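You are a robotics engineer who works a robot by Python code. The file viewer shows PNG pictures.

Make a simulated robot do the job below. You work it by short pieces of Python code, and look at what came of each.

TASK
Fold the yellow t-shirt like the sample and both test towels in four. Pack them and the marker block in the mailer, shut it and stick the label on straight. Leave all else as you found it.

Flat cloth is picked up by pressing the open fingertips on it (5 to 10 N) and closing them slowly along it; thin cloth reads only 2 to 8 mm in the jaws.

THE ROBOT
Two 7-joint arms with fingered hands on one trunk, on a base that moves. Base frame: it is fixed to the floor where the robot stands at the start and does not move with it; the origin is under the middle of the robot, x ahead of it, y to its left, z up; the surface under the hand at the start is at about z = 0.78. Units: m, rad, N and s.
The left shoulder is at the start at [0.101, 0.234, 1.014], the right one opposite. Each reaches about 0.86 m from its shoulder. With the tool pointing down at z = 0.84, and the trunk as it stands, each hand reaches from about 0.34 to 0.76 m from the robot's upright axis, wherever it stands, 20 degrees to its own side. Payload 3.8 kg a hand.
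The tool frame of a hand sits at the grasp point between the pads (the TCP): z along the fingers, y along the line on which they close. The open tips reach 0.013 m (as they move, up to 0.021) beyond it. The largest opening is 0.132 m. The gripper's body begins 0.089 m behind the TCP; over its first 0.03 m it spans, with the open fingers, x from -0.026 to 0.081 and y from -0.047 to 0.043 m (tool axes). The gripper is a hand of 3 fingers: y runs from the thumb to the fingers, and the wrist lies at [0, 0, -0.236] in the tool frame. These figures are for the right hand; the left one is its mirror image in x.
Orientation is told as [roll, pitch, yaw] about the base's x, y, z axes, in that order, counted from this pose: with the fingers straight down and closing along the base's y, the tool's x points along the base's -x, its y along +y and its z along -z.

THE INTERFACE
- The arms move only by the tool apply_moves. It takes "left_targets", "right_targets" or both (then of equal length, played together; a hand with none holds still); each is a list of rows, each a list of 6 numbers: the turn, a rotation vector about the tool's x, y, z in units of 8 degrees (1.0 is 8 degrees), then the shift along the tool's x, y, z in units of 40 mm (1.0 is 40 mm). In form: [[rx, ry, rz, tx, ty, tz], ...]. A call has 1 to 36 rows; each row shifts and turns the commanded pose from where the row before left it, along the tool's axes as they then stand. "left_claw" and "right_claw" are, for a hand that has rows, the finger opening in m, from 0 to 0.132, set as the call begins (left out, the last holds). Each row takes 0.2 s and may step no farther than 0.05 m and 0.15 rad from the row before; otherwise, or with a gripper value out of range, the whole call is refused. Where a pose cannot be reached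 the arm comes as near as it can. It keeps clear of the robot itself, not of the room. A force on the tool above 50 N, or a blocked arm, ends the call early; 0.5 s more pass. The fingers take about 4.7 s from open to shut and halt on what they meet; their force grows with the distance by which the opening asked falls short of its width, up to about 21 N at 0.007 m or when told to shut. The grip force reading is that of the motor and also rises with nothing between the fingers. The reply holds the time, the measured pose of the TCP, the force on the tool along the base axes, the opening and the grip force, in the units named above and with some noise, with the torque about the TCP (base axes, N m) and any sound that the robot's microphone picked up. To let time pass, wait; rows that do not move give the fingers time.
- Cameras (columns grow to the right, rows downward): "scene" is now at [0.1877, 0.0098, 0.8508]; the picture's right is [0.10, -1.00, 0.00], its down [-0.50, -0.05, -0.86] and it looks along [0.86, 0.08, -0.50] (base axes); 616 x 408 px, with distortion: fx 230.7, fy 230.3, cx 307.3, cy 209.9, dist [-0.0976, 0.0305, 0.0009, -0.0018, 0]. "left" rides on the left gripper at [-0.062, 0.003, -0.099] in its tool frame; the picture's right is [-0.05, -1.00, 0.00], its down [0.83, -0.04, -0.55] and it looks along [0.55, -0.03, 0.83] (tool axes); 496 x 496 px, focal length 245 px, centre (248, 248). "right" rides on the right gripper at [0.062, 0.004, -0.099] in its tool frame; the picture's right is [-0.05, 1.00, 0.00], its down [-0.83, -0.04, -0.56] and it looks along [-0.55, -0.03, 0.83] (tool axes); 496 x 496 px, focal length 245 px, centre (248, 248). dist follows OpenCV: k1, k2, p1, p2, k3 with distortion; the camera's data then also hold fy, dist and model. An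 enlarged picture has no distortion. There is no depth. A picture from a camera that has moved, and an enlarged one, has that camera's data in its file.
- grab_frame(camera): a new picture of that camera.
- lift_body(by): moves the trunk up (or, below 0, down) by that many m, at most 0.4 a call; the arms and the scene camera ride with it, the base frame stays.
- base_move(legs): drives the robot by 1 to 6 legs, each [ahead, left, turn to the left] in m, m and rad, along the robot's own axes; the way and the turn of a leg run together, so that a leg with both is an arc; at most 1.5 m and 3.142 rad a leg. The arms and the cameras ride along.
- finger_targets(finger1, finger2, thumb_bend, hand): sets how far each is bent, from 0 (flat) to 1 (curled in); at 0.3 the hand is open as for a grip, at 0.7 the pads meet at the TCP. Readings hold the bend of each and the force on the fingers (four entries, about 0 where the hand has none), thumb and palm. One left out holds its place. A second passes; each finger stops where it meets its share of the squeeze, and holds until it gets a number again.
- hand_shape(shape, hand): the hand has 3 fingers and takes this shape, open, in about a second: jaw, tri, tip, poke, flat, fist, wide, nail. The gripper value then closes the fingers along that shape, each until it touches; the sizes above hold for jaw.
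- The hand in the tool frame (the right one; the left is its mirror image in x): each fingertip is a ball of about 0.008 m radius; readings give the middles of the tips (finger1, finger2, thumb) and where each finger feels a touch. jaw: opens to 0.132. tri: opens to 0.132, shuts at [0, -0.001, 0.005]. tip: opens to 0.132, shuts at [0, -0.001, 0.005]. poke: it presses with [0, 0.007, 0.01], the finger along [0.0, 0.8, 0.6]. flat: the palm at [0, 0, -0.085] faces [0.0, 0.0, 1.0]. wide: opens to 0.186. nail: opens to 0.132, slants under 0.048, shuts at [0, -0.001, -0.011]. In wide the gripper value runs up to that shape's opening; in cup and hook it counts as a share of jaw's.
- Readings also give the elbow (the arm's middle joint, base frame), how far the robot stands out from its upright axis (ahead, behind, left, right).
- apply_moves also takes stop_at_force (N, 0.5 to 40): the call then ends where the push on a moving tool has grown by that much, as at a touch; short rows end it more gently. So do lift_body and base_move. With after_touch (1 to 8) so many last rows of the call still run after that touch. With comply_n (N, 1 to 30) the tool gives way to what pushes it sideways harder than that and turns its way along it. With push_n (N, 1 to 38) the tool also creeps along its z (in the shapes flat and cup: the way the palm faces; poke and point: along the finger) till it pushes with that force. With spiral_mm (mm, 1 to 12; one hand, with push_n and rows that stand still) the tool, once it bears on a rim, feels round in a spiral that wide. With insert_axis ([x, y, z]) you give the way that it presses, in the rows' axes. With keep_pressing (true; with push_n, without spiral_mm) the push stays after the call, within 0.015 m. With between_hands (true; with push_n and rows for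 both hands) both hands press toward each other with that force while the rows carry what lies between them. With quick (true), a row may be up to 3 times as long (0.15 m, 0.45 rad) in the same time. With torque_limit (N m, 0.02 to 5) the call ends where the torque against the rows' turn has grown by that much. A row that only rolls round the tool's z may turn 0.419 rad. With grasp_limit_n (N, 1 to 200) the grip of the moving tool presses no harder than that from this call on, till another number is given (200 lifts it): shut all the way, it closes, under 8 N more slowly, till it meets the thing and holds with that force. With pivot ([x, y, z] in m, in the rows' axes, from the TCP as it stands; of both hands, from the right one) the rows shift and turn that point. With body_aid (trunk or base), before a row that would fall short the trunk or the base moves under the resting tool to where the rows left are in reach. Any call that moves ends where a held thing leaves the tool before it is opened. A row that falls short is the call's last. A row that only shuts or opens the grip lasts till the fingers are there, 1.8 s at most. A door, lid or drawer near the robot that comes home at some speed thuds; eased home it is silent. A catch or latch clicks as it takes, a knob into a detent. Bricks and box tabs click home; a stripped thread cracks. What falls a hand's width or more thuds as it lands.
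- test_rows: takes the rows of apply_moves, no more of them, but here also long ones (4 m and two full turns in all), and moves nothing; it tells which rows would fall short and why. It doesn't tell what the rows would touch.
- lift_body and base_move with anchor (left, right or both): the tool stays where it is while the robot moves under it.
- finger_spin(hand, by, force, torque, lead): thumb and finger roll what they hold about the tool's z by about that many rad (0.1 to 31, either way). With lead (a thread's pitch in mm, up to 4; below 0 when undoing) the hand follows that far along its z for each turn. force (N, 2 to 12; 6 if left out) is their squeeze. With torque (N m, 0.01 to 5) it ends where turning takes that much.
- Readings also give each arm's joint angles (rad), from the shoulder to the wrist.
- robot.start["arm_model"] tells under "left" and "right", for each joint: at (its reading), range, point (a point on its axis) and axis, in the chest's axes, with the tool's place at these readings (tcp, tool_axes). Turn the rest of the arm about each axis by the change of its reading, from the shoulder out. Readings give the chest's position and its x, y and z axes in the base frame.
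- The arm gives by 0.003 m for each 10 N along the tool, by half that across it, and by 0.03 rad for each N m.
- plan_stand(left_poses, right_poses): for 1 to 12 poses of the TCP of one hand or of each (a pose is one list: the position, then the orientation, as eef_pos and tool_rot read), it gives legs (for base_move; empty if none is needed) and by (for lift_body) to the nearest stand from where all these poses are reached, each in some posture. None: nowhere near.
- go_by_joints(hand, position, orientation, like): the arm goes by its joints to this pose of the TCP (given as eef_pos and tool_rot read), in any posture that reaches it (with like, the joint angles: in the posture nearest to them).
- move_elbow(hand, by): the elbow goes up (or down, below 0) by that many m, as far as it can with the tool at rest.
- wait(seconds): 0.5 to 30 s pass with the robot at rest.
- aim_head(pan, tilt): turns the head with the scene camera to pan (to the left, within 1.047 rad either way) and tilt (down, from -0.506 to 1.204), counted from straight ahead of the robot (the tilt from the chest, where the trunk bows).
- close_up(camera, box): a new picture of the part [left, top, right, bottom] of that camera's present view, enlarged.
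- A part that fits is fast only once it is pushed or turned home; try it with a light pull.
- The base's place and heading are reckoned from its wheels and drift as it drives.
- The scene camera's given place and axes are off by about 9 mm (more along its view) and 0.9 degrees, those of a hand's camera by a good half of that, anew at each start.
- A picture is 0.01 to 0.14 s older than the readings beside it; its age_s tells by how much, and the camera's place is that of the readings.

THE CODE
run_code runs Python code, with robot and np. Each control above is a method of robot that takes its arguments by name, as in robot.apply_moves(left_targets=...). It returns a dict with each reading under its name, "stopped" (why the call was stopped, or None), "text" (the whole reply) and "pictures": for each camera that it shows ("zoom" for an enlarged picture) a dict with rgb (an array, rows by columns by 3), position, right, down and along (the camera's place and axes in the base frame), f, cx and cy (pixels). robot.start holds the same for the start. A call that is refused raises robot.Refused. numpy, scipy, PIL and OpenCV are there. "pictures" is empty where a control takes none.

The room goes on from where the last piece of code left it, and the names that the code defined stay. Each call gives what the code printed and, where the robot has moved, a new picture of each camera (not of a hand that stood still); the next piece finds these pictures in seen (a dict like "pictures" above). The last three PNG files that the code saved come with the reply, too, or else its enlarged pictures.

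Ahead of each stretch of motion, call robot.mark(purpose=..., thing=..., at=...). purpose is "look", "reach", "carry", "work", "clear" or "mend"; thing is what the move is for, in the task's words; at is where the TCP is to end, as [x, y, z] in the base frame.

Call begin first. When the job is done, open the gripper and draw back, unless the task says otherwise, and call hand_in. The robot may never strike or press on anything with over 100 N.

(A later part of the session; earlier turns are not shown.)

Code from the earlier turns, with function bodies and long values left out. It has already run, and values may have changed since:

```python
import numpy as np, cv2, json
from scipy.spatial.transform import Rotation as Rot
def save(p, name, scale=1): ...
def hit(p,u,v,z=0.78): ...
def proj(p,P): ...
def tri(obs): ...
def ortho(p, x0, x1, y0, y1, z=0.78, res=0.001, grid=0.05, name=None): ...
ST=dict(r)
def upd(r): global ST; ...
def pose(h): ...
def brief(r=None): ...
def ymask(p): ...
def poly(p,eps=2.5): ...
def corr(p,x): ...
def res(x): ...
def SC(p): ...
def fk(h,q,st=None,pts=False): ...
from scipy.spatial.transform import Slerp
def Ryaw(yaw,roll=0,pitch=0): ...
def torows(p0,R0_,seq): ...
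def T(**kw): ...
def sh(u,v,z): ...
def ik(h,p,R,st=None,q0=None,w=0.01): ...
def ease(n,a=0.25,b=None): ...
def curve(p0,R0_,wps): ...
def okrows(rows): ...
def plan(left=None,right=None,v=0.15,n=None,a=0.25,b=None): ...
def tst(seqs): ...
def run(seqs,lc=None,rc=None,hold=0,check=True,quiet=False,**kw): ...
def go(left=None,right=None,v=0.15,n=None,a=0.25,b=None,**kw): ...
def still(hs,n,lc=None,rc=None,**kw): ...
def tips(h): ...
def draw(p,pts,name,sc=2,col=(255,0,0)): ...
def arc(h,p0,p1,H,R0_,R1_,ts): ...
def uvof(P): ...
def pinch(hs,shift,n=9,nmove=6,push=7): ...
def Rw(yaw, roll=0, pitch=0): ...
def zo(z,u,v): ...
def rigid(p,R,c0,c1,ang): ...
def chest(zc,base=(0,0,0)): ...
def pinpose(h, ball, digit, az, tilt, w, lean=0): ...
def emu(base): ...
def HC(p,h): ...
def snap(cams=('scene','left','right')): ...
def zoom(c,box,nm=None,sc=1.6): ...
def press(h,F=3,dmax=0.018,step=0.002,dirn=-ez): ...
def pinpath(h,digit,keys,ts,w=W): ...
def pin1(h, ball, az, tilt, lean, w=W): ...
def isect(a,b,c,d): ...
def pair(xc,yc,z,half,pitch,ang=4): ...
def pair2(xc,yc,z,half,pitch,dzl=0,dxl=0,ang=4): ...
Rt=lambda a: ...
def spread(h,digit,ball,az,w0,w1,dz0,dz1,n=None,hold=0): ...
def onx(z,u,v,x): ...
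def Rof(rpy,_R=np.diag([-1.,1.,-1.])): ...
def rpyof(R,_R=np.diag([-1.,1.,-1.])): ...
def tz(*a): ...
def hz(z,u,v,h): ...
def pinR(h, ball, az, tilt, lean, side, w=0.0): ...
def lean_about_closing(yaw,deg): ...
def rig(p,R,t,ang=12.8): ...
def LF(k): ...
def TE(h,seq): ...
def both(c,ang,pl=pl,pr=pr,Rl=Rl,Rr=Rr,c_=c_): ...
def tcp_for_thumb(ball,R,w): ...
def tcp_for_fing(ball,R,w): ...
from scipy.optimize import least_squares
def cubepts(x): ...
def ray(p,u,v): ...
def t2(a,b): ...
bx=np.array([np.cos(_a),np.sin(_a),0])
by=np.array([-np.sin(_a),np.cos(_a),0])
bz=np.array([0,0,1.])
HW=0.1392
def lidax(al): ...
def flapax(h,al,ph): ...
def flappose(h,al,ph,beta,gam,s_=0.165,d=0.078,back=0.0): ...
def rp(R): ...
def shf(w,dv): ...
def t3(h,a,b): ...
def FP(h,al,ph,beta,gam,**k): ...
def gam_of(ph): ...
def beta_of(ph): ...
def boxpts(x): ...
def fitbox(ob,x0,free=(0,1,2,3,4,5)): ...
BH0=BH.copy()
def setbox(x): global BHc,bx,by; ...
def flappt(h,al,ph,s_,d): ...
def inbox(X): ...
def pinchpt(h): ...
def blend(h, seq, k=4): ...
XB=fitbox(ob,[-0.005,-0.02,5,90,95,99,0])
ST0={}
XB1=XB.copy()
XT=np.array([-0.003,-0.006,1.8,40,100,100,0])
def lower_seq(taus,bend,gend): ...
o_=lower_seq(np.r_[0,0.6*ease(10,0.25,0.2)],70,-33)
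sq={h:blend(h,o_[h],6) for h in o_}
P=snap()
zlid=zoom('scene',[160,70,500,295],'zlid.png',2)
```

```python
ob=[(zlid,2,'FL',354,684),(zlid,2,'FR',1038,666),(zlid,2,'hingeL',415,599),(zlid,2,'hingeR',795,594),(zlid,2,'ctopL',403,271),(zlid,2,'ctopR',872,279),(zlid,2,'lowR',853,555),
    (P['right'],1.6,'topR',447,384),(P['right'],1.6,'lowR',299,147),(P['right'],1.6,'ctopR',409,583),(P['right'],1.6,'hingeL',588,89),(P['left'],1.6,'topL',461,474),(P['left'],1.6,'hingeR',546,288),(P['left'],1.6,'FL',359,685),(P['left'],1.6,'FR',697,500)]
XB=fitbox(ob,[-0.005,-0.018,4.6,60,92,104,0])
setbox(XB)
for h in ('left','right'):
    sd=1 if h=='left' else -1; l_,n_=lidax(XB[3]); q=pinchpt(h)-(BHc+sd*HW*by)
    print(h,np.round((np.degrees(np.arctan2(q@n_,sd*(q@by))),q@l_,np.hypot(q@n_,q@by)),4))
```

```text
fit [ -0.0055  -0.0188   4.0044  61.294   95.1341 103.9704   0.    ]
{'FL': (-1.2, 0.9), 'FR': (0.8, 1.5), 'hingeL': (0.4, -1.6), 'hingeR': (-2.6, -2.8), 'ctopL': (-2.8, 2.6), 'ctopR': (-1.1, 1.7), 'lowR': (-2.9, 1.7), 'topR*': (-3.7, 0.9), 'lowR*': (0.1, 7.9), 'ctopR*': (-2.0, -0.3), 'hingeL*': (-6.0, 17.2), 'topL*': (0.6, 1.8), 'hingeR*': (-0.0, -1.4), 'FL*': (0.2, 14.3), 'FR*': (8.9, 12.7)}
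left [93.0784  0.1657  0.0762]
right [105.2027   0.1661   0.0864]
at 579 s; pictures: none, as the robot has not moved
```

```python
ST1={}
for h in ('left','right'):
    sd=1 if h=='left' else -1; l_,n_=lidax(XB[3]); q=pinchpt(h)-(BHc+sd*HW*by)
    ST1[h]=(np.degrees(np.arctan2(q@n_,sd*(q@by))),q@l_,np.hypot(q@n_,q@by))
o_={'left':[],'right':[]}
for t_ in np.r_[0,ease(8,0.25,0.3)]:
    for h in o_:
        f,s_,d=ST1[h]; fe=95 if h=='left' else 101
        o_[h].append(flappose(h,XB[3]+(40-XB[3])*t_,f+(fe-f)*t_,58.8+11.2*t_,-32-2*t_,s_=s_,d=d))
sq={h:blend(h,o_[h],6) for h in o_}
print([ (o_[h][0][0]-pose(h)[0]).round(4) for h in o_],[o_[h][-1][0].round(3) for h in o_],tst(sq))
r=run(sq)
for h in ('left','right'): print(h,ST[h+'_ft_torque'],[inbox(t_).tolist() for t_ in tips(h)],ST[h+'_elbow'])
P=snap(); save(P['left'],'cur_left.png',1.6); save(P['right'],'cur_right.png',1.6)
zlid=zoom('scene',[160,70,500,295],'zlid.png',2)
```

```text
[array([-0.0003, -0.0008,  0.0002]), array([-0.0003, -0.0012, -0.    ])] [array([ 0.598, -0.329,  0.948]), array([ 0.629, -0.587,  0.938])] ['every row is in reach']
t=580.9 stop=stopped in row 8 (left hand): the arm was blocked (forearm on something outside); the commanded pose is now the measured one base=[0.0282, -0.4187, 0.06] chest=[0.0682, -0.4171, 1.07]
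 l p=[0.5996, -0.3278, 0.9531] rpy=[-42.9 -69.9  20.4] F=[-0.2, 1.8, 0.7] w=0.0036 g=5.3 ff=[4.0, 4.3, 0.0, 0.0, 6.0, 0.1] q=[0.991, 0.686, -0.415, 2.292, -2.889, 1.143, -0.681]
 r p=[0.6283, -0.5867, 0.9425] rpy=[ 57.3 -67.5 -20.5] F=[0.5, -1.5, 3.2] w=0.0041 g=5.4 ff=[1.7, 3.0, 0.1, 0.0, 5.9, 0.0] q=[0.756, 1.417, -0.38, 2.149, 0.529, -0.3, -0.38]
  | ['the left forearm leant on something, up to 43 N']
left [0.13, 0.14, 0.25] [[0.165, 0.1417, 0.0654], [0.1715, 0.1414, 0.0423], [0.18, 0.124, 0.0588]] [0.273, -0.0149, 0.845]
right [-0.05, 0.01, -0.1] [[0.1896, -0.1126, 0.0375], [0.1823, -0.1169, 0.0605], [0.179, -0.1313, 0.0436]] [0.242, -0.9472, 1.0001]
at 582 s; pictures: scene, right, left, cur_left.png, cur_right.png, zlid.png
```

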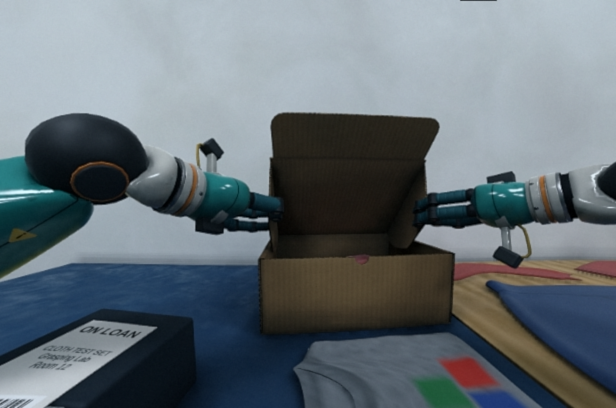

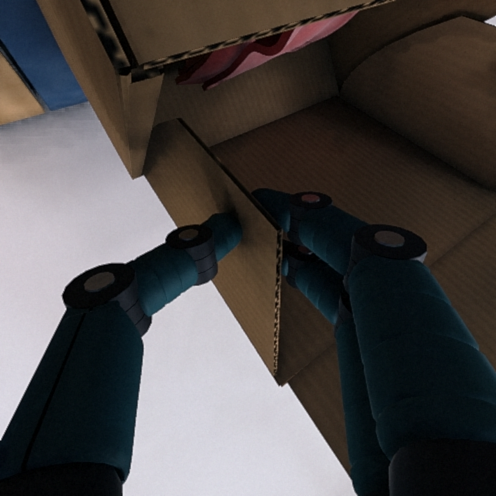

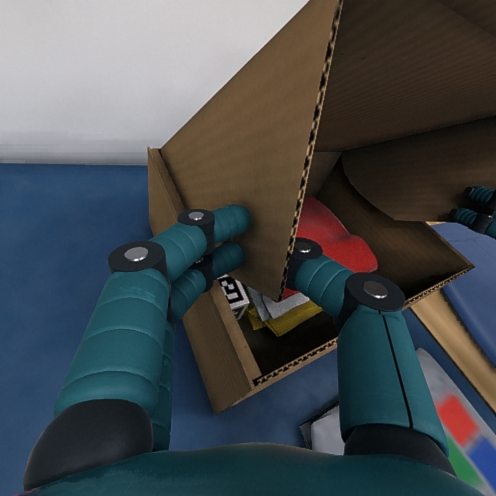

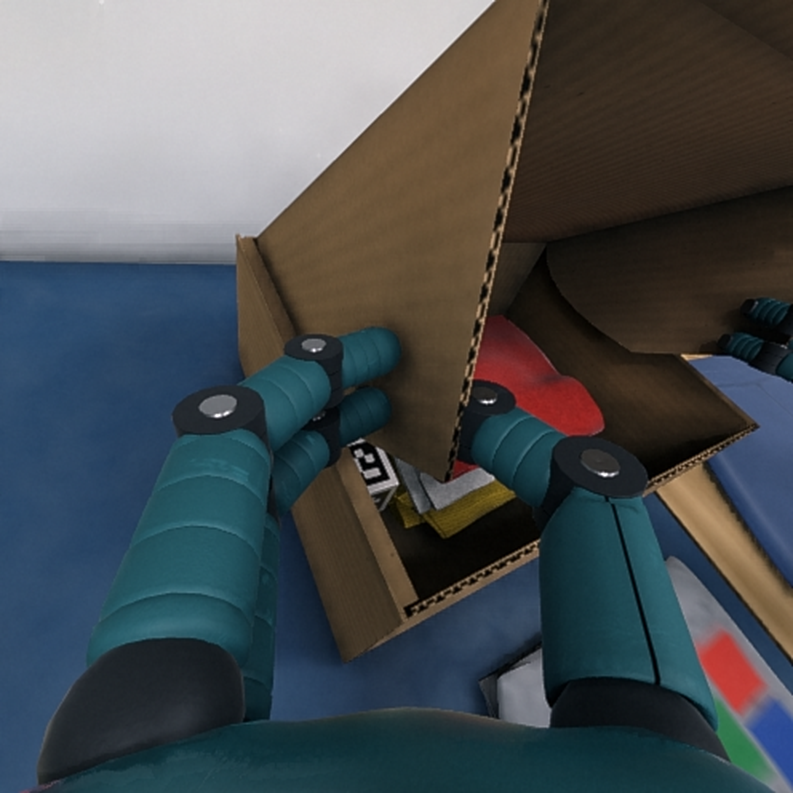

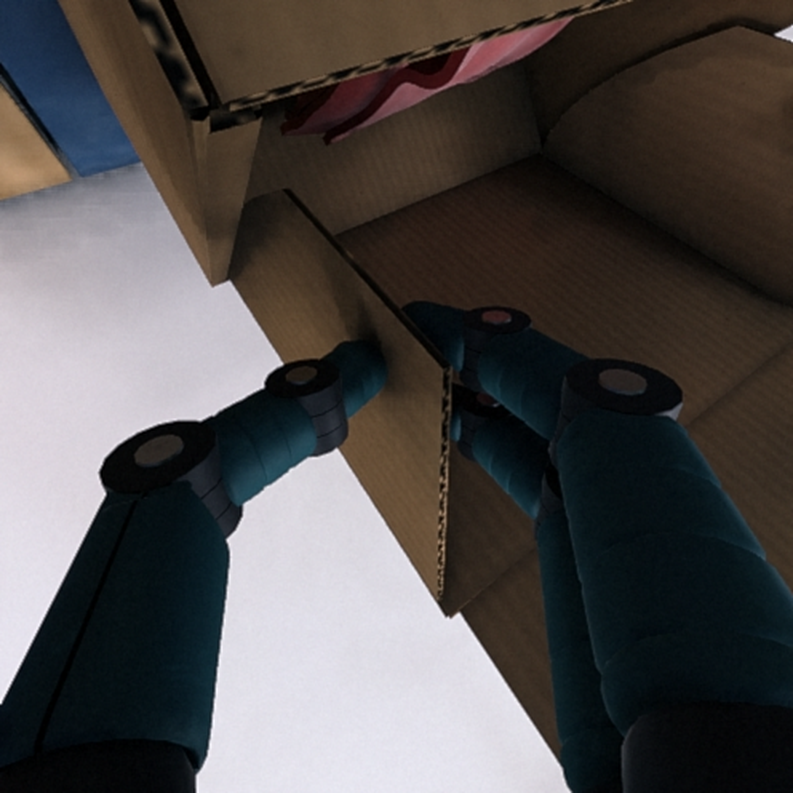

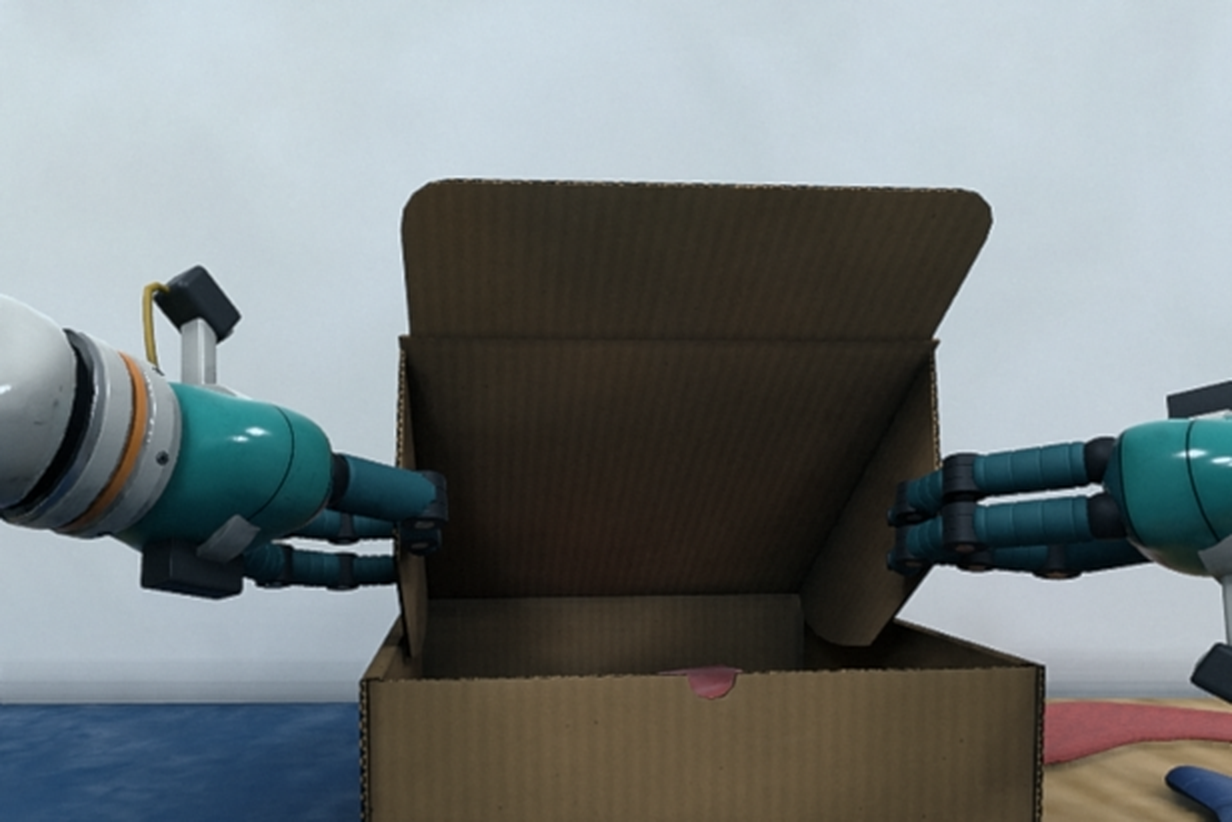

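```python
robot.mark(purpose='mend',thing='left forearm off the table (let go of the left flap)',at=(pose('left')[0]+[-0.02,0,0.02]).tolist())
p,R=pose('left')
ax=by  # pitch down = rotation about +by
Rn=Rot.from_rotvec(np.radians(16)*ax).as_matrix()@R
print('z_t',R[:,2],Rn[:,2])
r=go(left=[(p+np.array([-0.002,0.001,0.002]),Rn)],n=5,lc=0.026)
print(ST['left_elbow'],ST['right_elbow'])
zlid=zoom('scene',[160,70,500,295],'zlid.png',2)
```

```text
z_t [ 0.882  -0.3985 -0.2517] [ 0.782  -0.4129 -0.4669]
t=583.0 stop=None base=[0.0282, -0.4187, 0.06] chest=[0.0686, -0.4165, 1.0694]
 l p=[0.5978, -0.3259, 0.9556] rpy=[-37.4 -54.   15.8] F=[-0.1, -0.5, 0.4] w=0.0263 g=0.0 ff=[0.0, 0.0, 0.0, 0.1, 0.0, 0.0] q=[1.138, 0.689, -0.342, 2.241, -2.574, 1.398, -0.616]
 r p=[0.6291, -0.5867, 0.9422] rpy=[ 56.9 -67.5 -20.1] F=[-1.3, -1.5, 1.9] w=0.0041 g=5.1 ff=[1.7, 3.2, 0.0, 0.0, 6.0, 0.0] q=[0.756, 1.421, -0.377, 2.149, 0.532, -0.304, -0.382]
  | ['the left forearm leant on something, up to 30 N']
[0.31, -0.023, 0.875] [0.242, -0.9472, 1.0001]
at 583 s; pictures: scene, left, zlid.png
```

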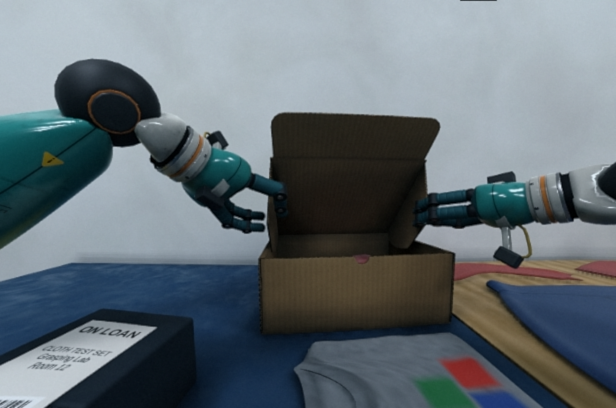

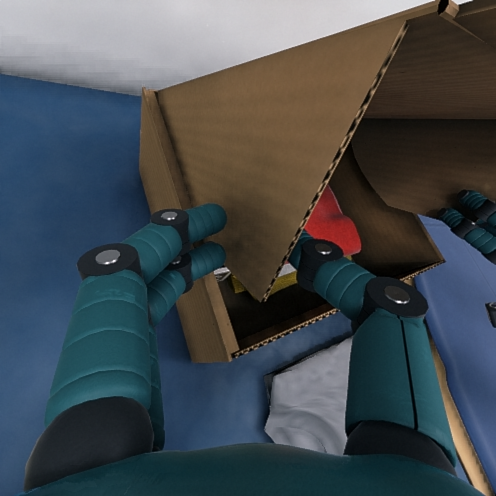

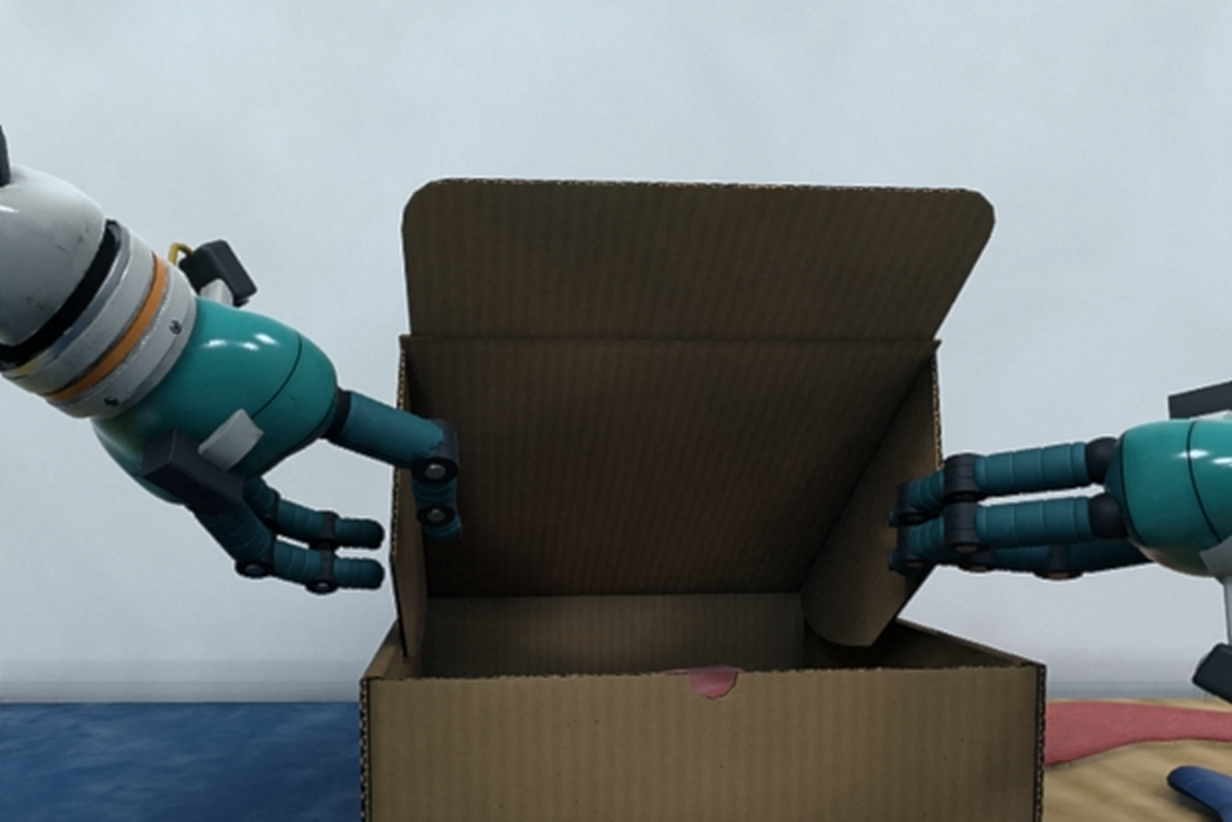

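```python
r=upd(robot.move_elbow(hand='left',by=0.16)); brief(r)
print([l for l in r['text'].split('\n') if ':' not in l], ST['left_elbow'])
P=snap(); 
ob=None
zlid=zoom('scene',[160,70,500,295],'zlid.png',2)
save(P['left'],'cur_left.png',1.6); save(P['right'],'cur_right.png',1.6)
```

```text
t=584.5 stop=None base=[0.0282, -0.4187, 0.06] chest=[0.0687, -0.4164, 1.0691]
 l p=[0.5976, -0.3257, 0.9552] rpy=[-37.5 -54.2  15.9] F=[-0.3, -0.4, 0.5] w=0.0262 g=0.0 ff=[0.0, 0.1, 0.0, 0.0, 0.1, 0.0] q=[1.531, 1.166, -0.934, 2.264, -2.539, 1.044, -0.066]
 r p=[0.6291, -0.5867, 0.9418] rpy=[ 56.8 -67.4 -20.1] F=[-1.0, -1.4, 1.4] w=0.0041 g=5.0 ff=[1.6, 3.2, 0.0, 0.1, 6.0, 0.0] q=[0.756, 1.421, -0.377, 2.149, 0.532, -0.304, -0.382]
[] [0.3232, 0.0541, 1.0311]
at 585 s; pictures: scene, zlid.png, cur_left.png, cur_right.png
```

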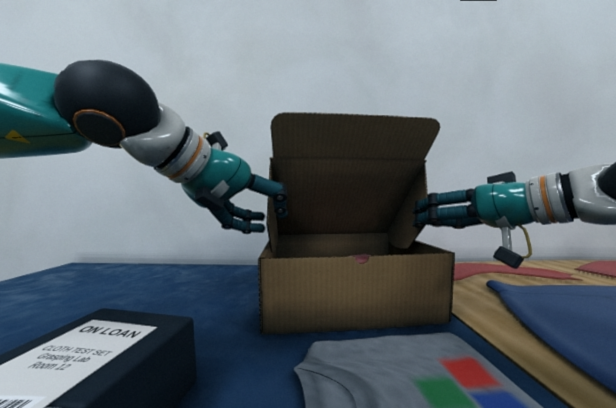

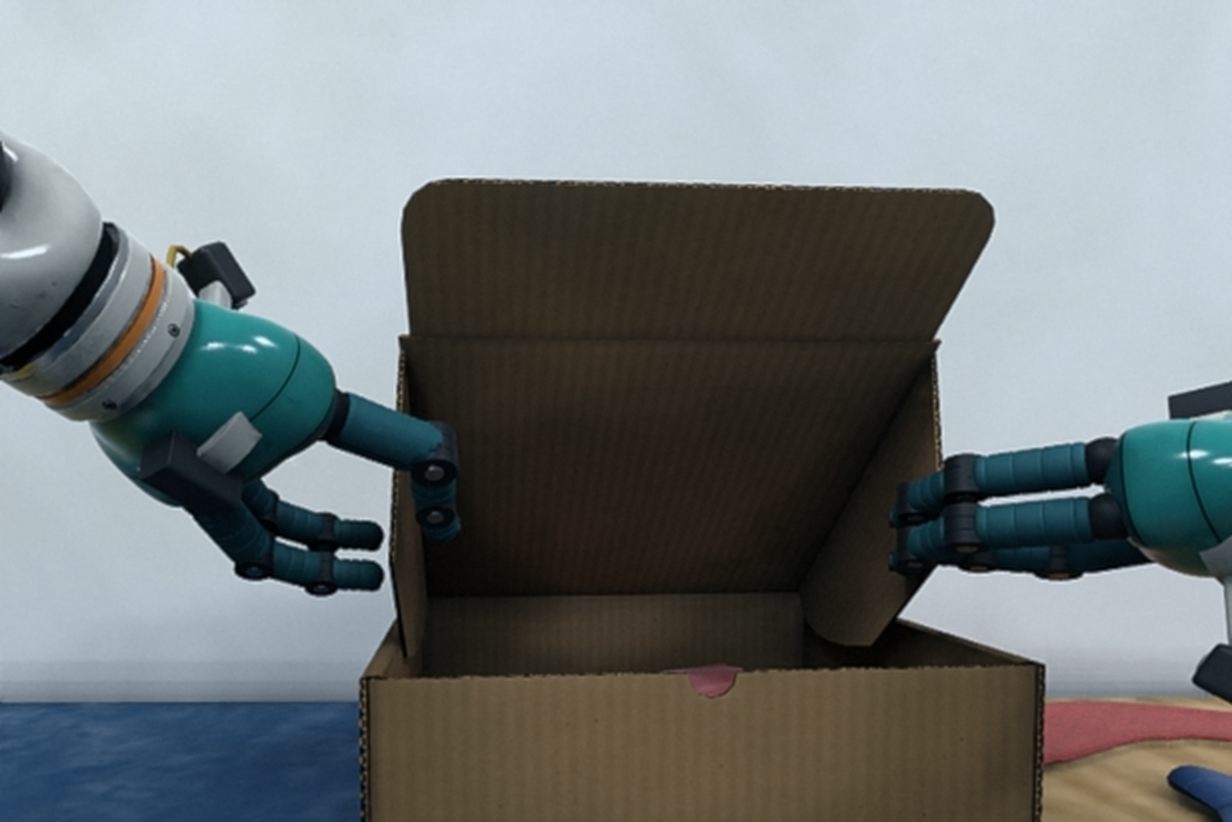

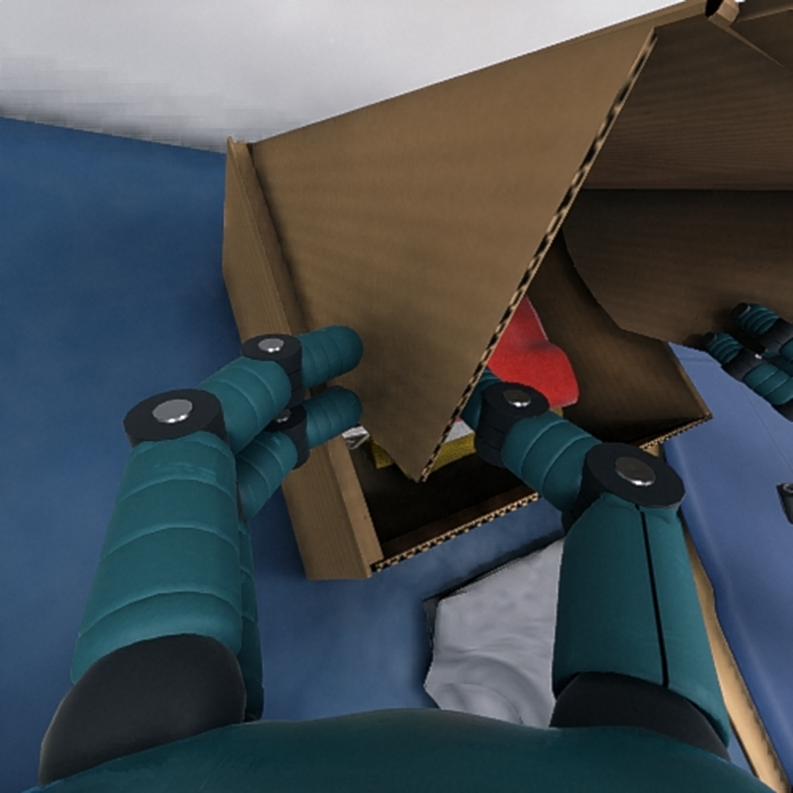

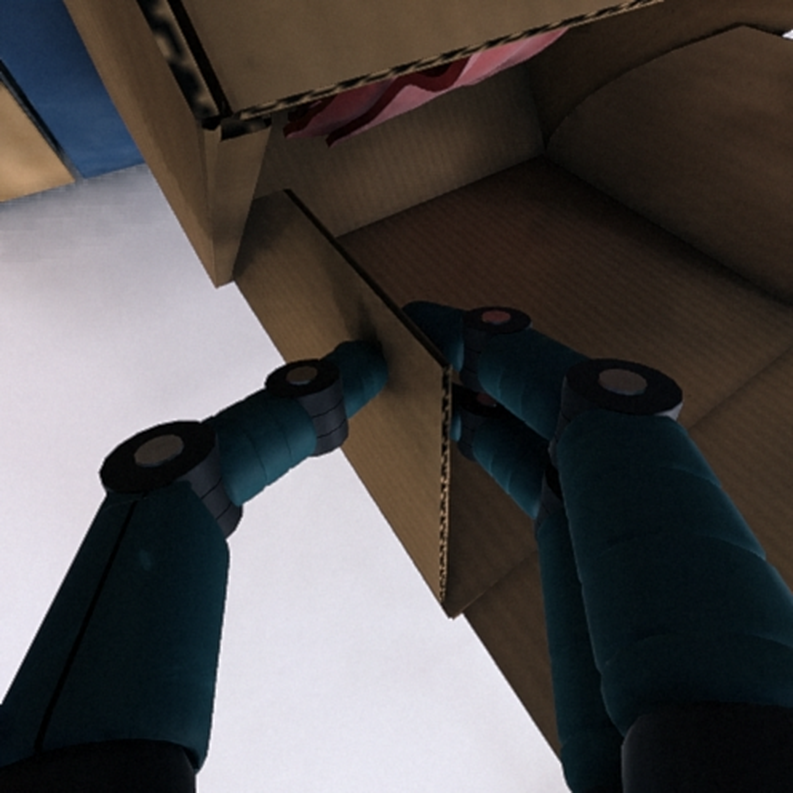

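```python
ob=[(zlid,2,'FL',360,678),(zlid,2,'FR',1044,663),(zlid,2,'hingeR',800,593),(zlid,2,'ctopL',399,336),(zlid,2,'ctopR',941,340),(zlid,2,'lowR',869,646),(zlid,2,'lowL',408,656),(zlid,2,'tuckL',402,218),(zlid,2,'tuckR',995,217),
    (P['right'],1.6,'topR',449,368),(P['right'],1.6,'lowR',288,190),(P['right'],1.6,'ctopR',452,617),(P['right'],1.6,'FR',203,122),(P['left'],1.6,'topL',421,481),(P['left'],1.6,'lowR',621,327),(P['left'],1.6,'FL',368,577),(P['left'],1.6,'FR',712,415),(P['left'],1.6,'hingeL',246,146)]
XB=fitbox(ob,[-0.005,-0.018,4.6,41,92,104,0],free=(0,1,2,3,4,5,6))
setbox(XB)
for h in ('left','right'): print(h,[inbox(t_).tolist() for t_ in tips(h)])
print(tri([(zlid,360/2,678/2),(P['left'],368/1.6,577/1.6)]),tri([(zlid,1044/2,663/2),(P['left'],712/1.6,415/1.6),(P['right'],203/1.6,122/1.6)]))
o=boxpts(XB); print(o['FL'],o['FR'],BHc)
```

```text
fit [ -0.0039  -0.0247   3.3103  41.2406  90.7961 101.9444  -4.2329]
{'FL': (-0.1, 1.0), 'FR': (2.1, 1.2), 'hingeR': (0.1, -3.9), 'ctopL': (-1.1, 2.7), 'ctopR': (-1.0, 2.3), 'lowR': (-1.8, -2.0), 'lowL': (0.6, -0.3), 'tuckL': (-3.8, -0.6), 'tuckR': (-2.4, 4.7), 'topR*': (-4.0, 0.5), 'lowR*': (-0.3, 1.4), 'ctopR*': (-7.0, 0.5), 'FR*': (8.1, 13.2), 'topL*': (-0.8, -0.2), 'FL*': (1.1, 8.3), 'hingeL*': (1.9, -2.9)}
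left [[0.1636, 0.1578, 0.0595], [0.1764, 0.1563, 0.04], [0.1873, 0.1219, 0.0657]]
right [[0.1883, -0.1089, 0.0368], [0.1809, -0.1131, 0.0598], [0.1774, -0.1275, 0.0429]]
(array([ 0.547 , -0.3251,  0.8934]), [1.391439661725171, 1.9571581028407985]) (array([ 0.5878, -0.6219,  0.8913]), [3.620140469925924, 2.7354857831808945, 25.418589837960685])
[ 0.5406 -0.3257  0.8937] [ 0.5796 -0.6216  0.8937] [ 0.7966 -0.4425  0.8955]
at 585 s; pictures: none, as the robot has not moved
```

```python
cR=tri([(zlid,941/2,340/2),(P['right'],452/1.6,617/1.6)]); cL=tri([(zlid,399/2,336/2),(P['left'],712/1.6,14/1.6)])
print(cR,cL); print(inbox(cR[0]),inbox(cL[0]))
hl=tri([(zlid,408/2,656/2),(P['left'],300/1.6,335/1.6)])
DIM=dict(dep=0.2385,L=0.2275)
def boxpts(x):
    a=np.radians(4.2+x[2]); ex=np.array([np.cos(a),np.sin(a),0]); ey=np.array([-np.sin(a),np.cos(a),0])
    H=BH0+np.array([x[0],x[1],0])+0.002*ex; al=np.radians(x[3]); dep=x[7]; L=x[8]
    l_=-ex*np.cos(al)+bz*np.sin(al); n_=-ex*np.sin(al)-bz*np.cos(al)
    o={'H':H}
    for nm,sd,ph in (('L',1,x[4]),('R',-1,x[5])):
        f=np.radians(ph); d_=sd*ey*np.cos(f)+n_*np.sin(f)
        o['F'+nm]=H-dep*ex+sd*0.1492*ey-0.0018*bz
        o['Fb'+nm]=o['F'+nm].copy(); o['Fb'+nm][2]=0.781
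        o['hinge'+nm]=H+sd*0.139*ey
        o['ctop'+nm]=H+sd*0.139*ey+L*l_
        o['top'+nm]=H+sd*0.139*ey+0.1838*l_+0.1035*d_
        o['low'+nm]=H+sd*0.139*ey+0.098*l_+0.1035*d_
        ps=np.radians(x[6]); t_=l_*np.cos(ps)+n_*np.sin(ps)
        o['tuck'+nm]=H+sd*0.135*ey+L*l_+0.064*t_
    return o
def fitbox(ob,x0,free=(0,1,2,3,4,5)):
    x0=np.array(x0,float); free=list(free)
    def f(z):
        x=x0.copy(); x[free]=z; o=boxpts(x)
        return np.concatenate([(proj(p,o[k])[0]-np.array([u,v])/sc)/p['f']*1000*np.linalg.norm(o[k]-np.array(p['position'])) for p,sc,k,u,v in ob])
    so=least_squares(f,x0[free],loss='soft_l1',f_scale=2,x_scale=np.array([.01,.01,2,2,2,2,2,.01,.01])[free])
    x=x0.copy(); x[free]=so.x
    print('fit',x.round(4)); print([(o_[2],np.round(e_,1).tolist()) for o_,e_ in zip(ob,f(so.x).reshape(-1,2))])
    return x
ob.append((P['left'],1.6,'ctopL',712,14))
XB=fitbox(ob,list(XB[:7])+[0.2385,0.2275],free=range(9)); setbox(XB)
o=boxpts(XB); print(o['FL'],o['FR'],o['ctopL'],o['ctopR'],BHc)
```

```text
(array([ 0.6393, -0.5995,  1.0455]), [1.6324473584744488, 2.5788133276246596]) (array([ 0.6066, -0.3285,  1.0465]), [1.0976340377581315, 8.975349908202023])
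[ 0.1764 -0.1351  0.15  ] [0.1735 0.1379 0.151 ]
fit [ -0.0055  -0.0244   3.5139  41.12    90.8539 102.029   -4.6592   0.2297
   0.2287]
[('FL', [1.2, -0.8]), ('FR', [-4.5, -1.0]), ('hingeR', [-0.0, -3.7]), ('ctopL', [-1.4, 1.6]), ('ctopR', [0.6, 1.3]), ('lowR', [-1.4, -1.5]), ('lowL', [0.4, 0.4]), ('tuckL', [-3.9, -2.4]), ('tuckR', [-0.5, 3.0]), ('topR', [-3.5, 0.2]), ('lowR', [0.2, 6.6]), ('ctopR', [-5.6, 2.6]), ('FR', [1.7, 9.1]), ('topL', [-0.0, 1.8]), ('lowR', [-0.1, 2.6]), ('FL', [-1.1, 0.4]), ('FR', [2.5, 3.8]), ('hingeL', [1.8, -1.2]), ('ctopL', [0.9, -0.2])]
[ 0.5473 -0.3251  0.8937] [ 0.5874 -0.6208  0.8937] [ 0.6056 -0.3275  1.0459] [ 0.6429 -0.603   1.0459] [ 0.795  -0.4421  0.8955]
at 585 s; pictures: none, as the robot has not moved
```

```python
LL=0.2287; ZL=np.array([0,0,0.003])
WS=0.078
def tuckball(al,ps,t_,v,off=0.0):
    l_,n_=lidax(al); a=np.radians(ps); td=l_*np.cos(a)+n_*np.sin(a); tn=l_*np.sin(a)-n_*np.cos(a)
    return BHc+LL*l_+t_*td+(0.0095+off)*tn+v*by+ZL
def strR(lean,tilt):
    a=np.radians(lean); y_=bx*np.cos(a)+bz*np.sin(a); z0=bx*np.sin(a)-bz*np.cos(a); t_=np.radians(tilt)
    z_=z0*np.cos(t_)-by*np.sin(t_); return np.stack([np.cross(y_,z_),y_,z_],1)
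def strpose(al,ps,t_,v,lean,tilt,off=0.0,w=None):
    R=strR(lean,tilt); return tcp_for_thumb(tuckball(al,ps,t_,v,off),R,w or WS),R
AL=41.1; VT=-0.075
p,R=pose('left')
hov=strpose(AL,-4,0.066,VT,8,32,off=0.02)
sl=Slerp([0,1],Rot.from_matrix([R,hov[1]]))
def B(u,v,z): return BHc-u*bx+v*by+z*bz
print(inbox(p),inbox(hov[0]))
wl=[(p-0.035*bx+0.010*by+0.016*bz,R),(B(0.245,0.195,0.13),sl(0.15).as_matrix()),(B(0.232,0.19,0.225),sl(0.45).as_matrix()),(B(0.20,0.09,0.262),sl(0.8).as_matrix()),(B(0.178,-0.02,0.25),hov[1]),hov]
fold=[strpose(AL,ps,np.interp(ps,[0,112],[0.066,0.049]),VT,np.interp(ps,[0,112],[8,3]),32) for ps in (0,30,60,90,112)]
low=[strpose(al,112,0.049,VT,3+AL-al,32) for al in (30,20,13)]
print(T(left=wl+fold+low))
for w in wl+fold+low: print(inbox(w[0]),rp(w[1]),(w[0]-0.236*w[1][:,2]).round(3))
# finger height over the lid at the end of the fold
pe,Re=fold[-1]; l_,n_=lidax(AL)
for sx in (0.012,-0.012):
    q=pe+Re@np.array([sx,WS/2+0.008,0.005])-ZL-BHc; print('finger s,n',q@l_,q@n_)
```

```text
[0.18   0.1418 0.0597] [ 0.1515 -0.0729  0.2309]
every row is in reach
left fingertips at the last pose, as now bent (base frame): [[0.639, -0.55, 0.939], [0.642, -0.529, 0.929], [0.603, -0.544, 0.913]]
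[0.215  0.1518 0.0757] [-38.0, -54.0, 16.0] [ 0.376 -0.224  1.081]
[0.245 0.195 0.13 ] [-27.0, -55.0, -3.0] [ 0.358 -0.167  1.145]
[0.232 0.19  0.225] [-6.0, -52.0, -40.0] [ 0.414 -0.148  1.266]
[0.2   0.09  0.262] [7.0, -40.0, -72.0] [ 0.512 -0.245  1.337]
[ 0.178 -0.02   0.25 ] [9.0, -32.0, -87.0] [ 0.577 -0.366  1.344]
[ 0.1515 -0.0729  0.2309] [9.0, -32.0, -87.0] [ 0.61  -0.414  1.325]
[ 0.1693 -0.0729  0.2139] [9.0, -32.0, -87.0] [ 0.593 -0.417  1.308]
[ 0.184  -0.0729  0.1834] [8.0, -32.0, -86.0] [ 0.583 -0.418  1.278]
[ 0.1823 -0.0729  0.1517] [6.0, -32.0, -86.0] [ 0.589 -0.417  1.246]
[ 0.1668 -0.0729  0.1268] [5.0, -32.0, -85.0] [ 0.609 -0.415  1.222]
[ 0.1501 -0.0729  0.116 ] [4.0, -32.0, -84.0] [ 0.629 -0.412  1.211]
[ 0.169  -0.0729  0.085 ] [16.0, -31.0, -91.0] [ 0.572 -0.42   1.175]
[ 0.1807 -0.0729  0.0544] [28.0, -29.0, -97.0] [ 0.528 -0.426  1.133]
[ 0.1856 -0.0729  0.032 ] [35.0, -27.0, -100.0] [ 0.502 -0.429  1.099]
finger s,n 0.1462740897144544 -0.0115973946150859
finger s,n 0.1551247520458305 -0.02073056963917827
at 585 s; pictures: scene
```

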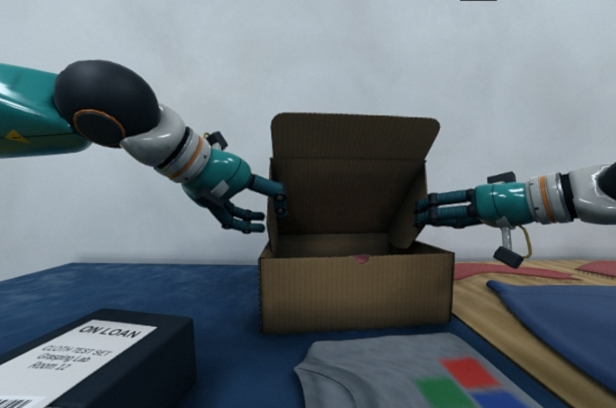

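```python
def handpts(h,p,R,w):
    k=(w-0.006)/0.054
    ch=np.array([[w/2+0.008,0.005],[0.025+0.022*k,-0.012-0.003*k],[0.035+0.017*k,-0.042-0.002*k],[0.022,-0.085]])
    cc=np.vstack([np.linspace(ch[i],ch[i+1],4,endpoint=False) for i in range(3)])
    L=[[sx,sy*c[0],c[1]] for c in cc for sx,sy in ((0.012,1),(-0.012,1),(0,-1))]
    m=1 if h=='right' else -1
    L+=[[0.066*m,0,-0.105],[0.072*m,0,-0.12],[-0.034*m,0,-0.115],[-0.034*m,0,-0.14]]+[[sx*0.019,sy*0.037,-0.1] for sx in (1,-1) for sy in (1,-1)]
    return p+np.array(L)@R.T-(ZL if h=='left' else 0)
def boxcloud(al,ps,phL=90,phR=102):
    l_,n_=lidax(al); a=np.radians(ps); td=l_*np.cos(a)+n_*np.sin(a)
    vs=np.arange(-0.135,0.1351,0.003)
    tk=np.array([BHc+LL*l_+t_*td+v*by for t_ in np.arange(0,0.0791,0.003) for v in vs])
    lid=np.array([BHc+s_*l_+v*by for s_ in np.arange(0.08,LL,0.004) for v in vs])
    fl=[flappt(h,al,ph,s_,d) for h,ph in (('left',phL),('right',phR)) for d in np.arange(0,0.104,0.004) for s_ in np.arange(0.1,0.222-0.36*d,0.004)]
    return dict(tuck=tk,lid=lid,flap=np.array(fl))
from scipy.spatial import cKDTree
def clear(h,seq,ws,cl):
    tr={k:cKDTree(v) for k,v in cl.items()}
    for (p,R),w in zip(seq,ws):
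        X=handpts(h,p,R,w); print(inbox(p),{k:round(t_.query(X)[0].min()-0.0105,3) for k,t_ in tr.items()})
pr,Rr=pose('right'); Rr2=Rot.from_rotvec(np.radians(-14)*by).as_matrix()@Rr
cpt=pr+Rr@np.array([0,0,0.0045]); pr2=cpt-Rr2@np.array([0,0,0.0045])
sq=plan(left=wl,n=20,a=0.2,b=0.3)
n_=len(sq['left']); c_,L_=curve(pr,Rr,[(pr2,Rr2)]); sq['right']=c_(np.clip(ease(n_,0.2,0.2)*2,0,1))
print(n_,tst(sq))
clear('left',sq['left'],[min(WS,0.026+0.0056*(i+1)) for i in range(n_)],boxcloud(AL,-4))
for ps in (70,90,100,112):
    print(ps,[round(cKDTree(boxcloud(AL,ps)['tuck']).query(handpts('right',a,b,0.004))[0].min()-0.0105,4) for a,b in ((pr,Rr),(pr2,Rr2))])
```

```text
20 ['every row is in reach']
[0.1868 0.143  0.0618] {'tuck': np.float64(0.063), 'lid': np.float64(0.061), 'flap': np.float64(0.009)}
[0.2046 0.1477 0.069 ] {'tuck': np.float64(0.07), 'lid': np.float64(0.07), 'flap': np.float64(0.012)}
[0.2233 0.1583 0.0837] {'tuck': np.float64(0.075), 'lid': np.float64(0.075), 'flap': np.float64(0.03)}
[0.2395 0.1832 0.108 ] {'tuck': np.float64(0.075), 'lid': np.float64(0.08), 'flap': np.float64(0.057)}
[0.245  0.195  0.1344] {'tuck': np.float64(0.067), 'lid': np.float64(0.084), 'flap': np.float64(0.078)}
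[0.2431 0.1944 0.1635] {'tuck': np.float64(0.05), 'lid': np.float64(0.081), 'flap': np.float64(0.08)}
[0.2393 0.193  0.1932] {'tuck': np.float64(0.037), 'lid': np.float64(0.085), 'flap': np.float64(0.086)}
[0.2344 0.1911 0.2174] {'tuck': np.float64(0.036), 'lid': np.float64(0.093), 'flap': np.float64(0.094)}
[0.2289 0.1862 0.2321] {'tuck': np.float64(0.038), 'lid': np.float64(0.095), 'flap': np.float64(0.097)}
[0.2217 0.1684 0.2444] {'tuck': np.float64(0.037), 'lid': np.float64(0.09), 'flap': np.float64(0.092)}
[0.2136 0.1413 0.2543] {'tuck': np.float64(0.038), 'lid': np.float64(0.086), 'flap': np.float64(0.09)}
[0.2053 0.1106 0.2606] {'tuck': np.float64(0.039), 'lid': np.float64(0.089), 'flap': np.float64(0.094)}
[0.1979 0.0813 0.2619] {'tuck': np.float64(0.037), 'lid': np.float64(0.093), 'flap': np.float64(0.105)}
[0.1922 0.0485 0.2596] {'tuck': np.float64(0.032), 'lid': np.float64(0.094), 'flap': np.float64(0.122)}
[0.1863 0.0136 0.2554] {'tuck': np.float64(0.027), 'lid': np.float64(0.093), 'flap': np.float64(0.146)}
[ 0.1789 -0.0172  0.2505] {'tuck': np.float64(0.021), 'lid': np.float64(0.091), 'flap': np.float64(0.149)}
[ 0.1694 -0.041   0.2443] {'tuck': np.float64(0.017), 'lid': np.float64(0.081), 'flap': np.float64(0.127)}
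[ 0.1601 -0.0586  0.2374] {'tuck': np.float64(0.017), 'lid': np.float64(0.071), 'flap': np.float64(0.108)}
[ 0.1537 -0.0693  0.2326] {'tuck': np.float64(0.019), 'lid': np.float64(0.064), 'flap': np.float64(0.095)}
[ 0.1515 -0.0729  0.2309] {'tuck': np.float64(0.019), 'lid': np.float64(0.061), 'flap': np.float64(0.091)}
70 [np.float64(0.0226), np.float64(0.0381)]
90 [np.float64(0.005), np.float64(0.0176)]
100 [np.float64(0.0008), np.float64(0.0104)]
112 [np.float64(-0.0012), np.float64(0.0049)]
at 585 s; pictures: scene
```

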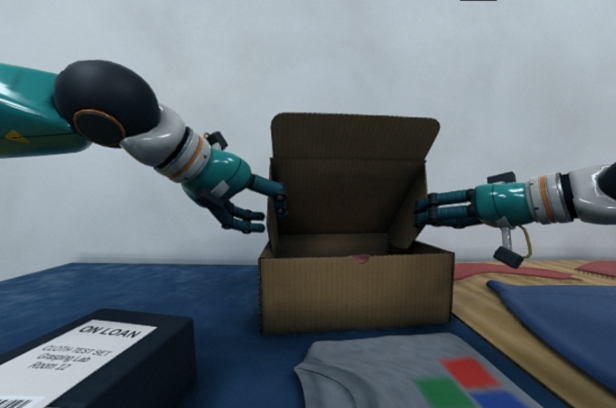

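```python
robot.mark(purpose='reach',thing='mailer front tuck flap',at=fold[0][0].tolist())
r=run(sq,lc=WS)
print(ST['left_elbow'],ST['right_elbow'])
for h in ('left','right'): print(h,[inbox(t_).tolist() for t_ in tips(h)])
P=snap(); save(P['left'],'cur_left.png',1.6); save(P['right'],'cur_right.png',1.6)
zlid=zoom('scene',[160,70,500,295],'zlid.png',2)
```

```text
t=588.9 stop=None base=[0.0282, -0.4187, 0.06] chest=[0.0689, -0.4165, 1.0689]
 l p=[0.6544, -0.5359, 1.1245] rpy=[  9.  -31.5 -87.5] F=[-0.3, -0.3, 0.5] w=0.0777 g=0.1 ff=[0.0, 0.0, 0.1, 0.1, 0.0, 0.0] q=[2.405, 0.328, -0.993, 0.571, -1.388, 1.499, -2.251]
 r p=[0.6293, -0.5864, 0.941] rpy=[ 88.3 -78.  -50.7] F=[-0.3, -1.4, 1.2] w=0.0041 g=5.0 ff=[1.3, 3.7, 0.0, 0.1, 6.2, 0.0] q=[0.592, 1.166, -0.225, 2.114, 0.25, -0.202, -0.485]
[0.3951, -0.2529, 1.1979] [0.219, -0.928, 0.9182]
left [[0.1058, -0.0875, 0.237], [0.1044, -0.0666, 0.2248], [0.1993, -0.0754, 0.2193]]
right [[0.1859, -0.1093, 0.0358], [0.1828, -0.1127, 0.0596], [0.1756, -0.1272, 0.0439]]
at 589 s; pictures: scene, right, left, cur_left.png, cur_right.png, zlid.png
```

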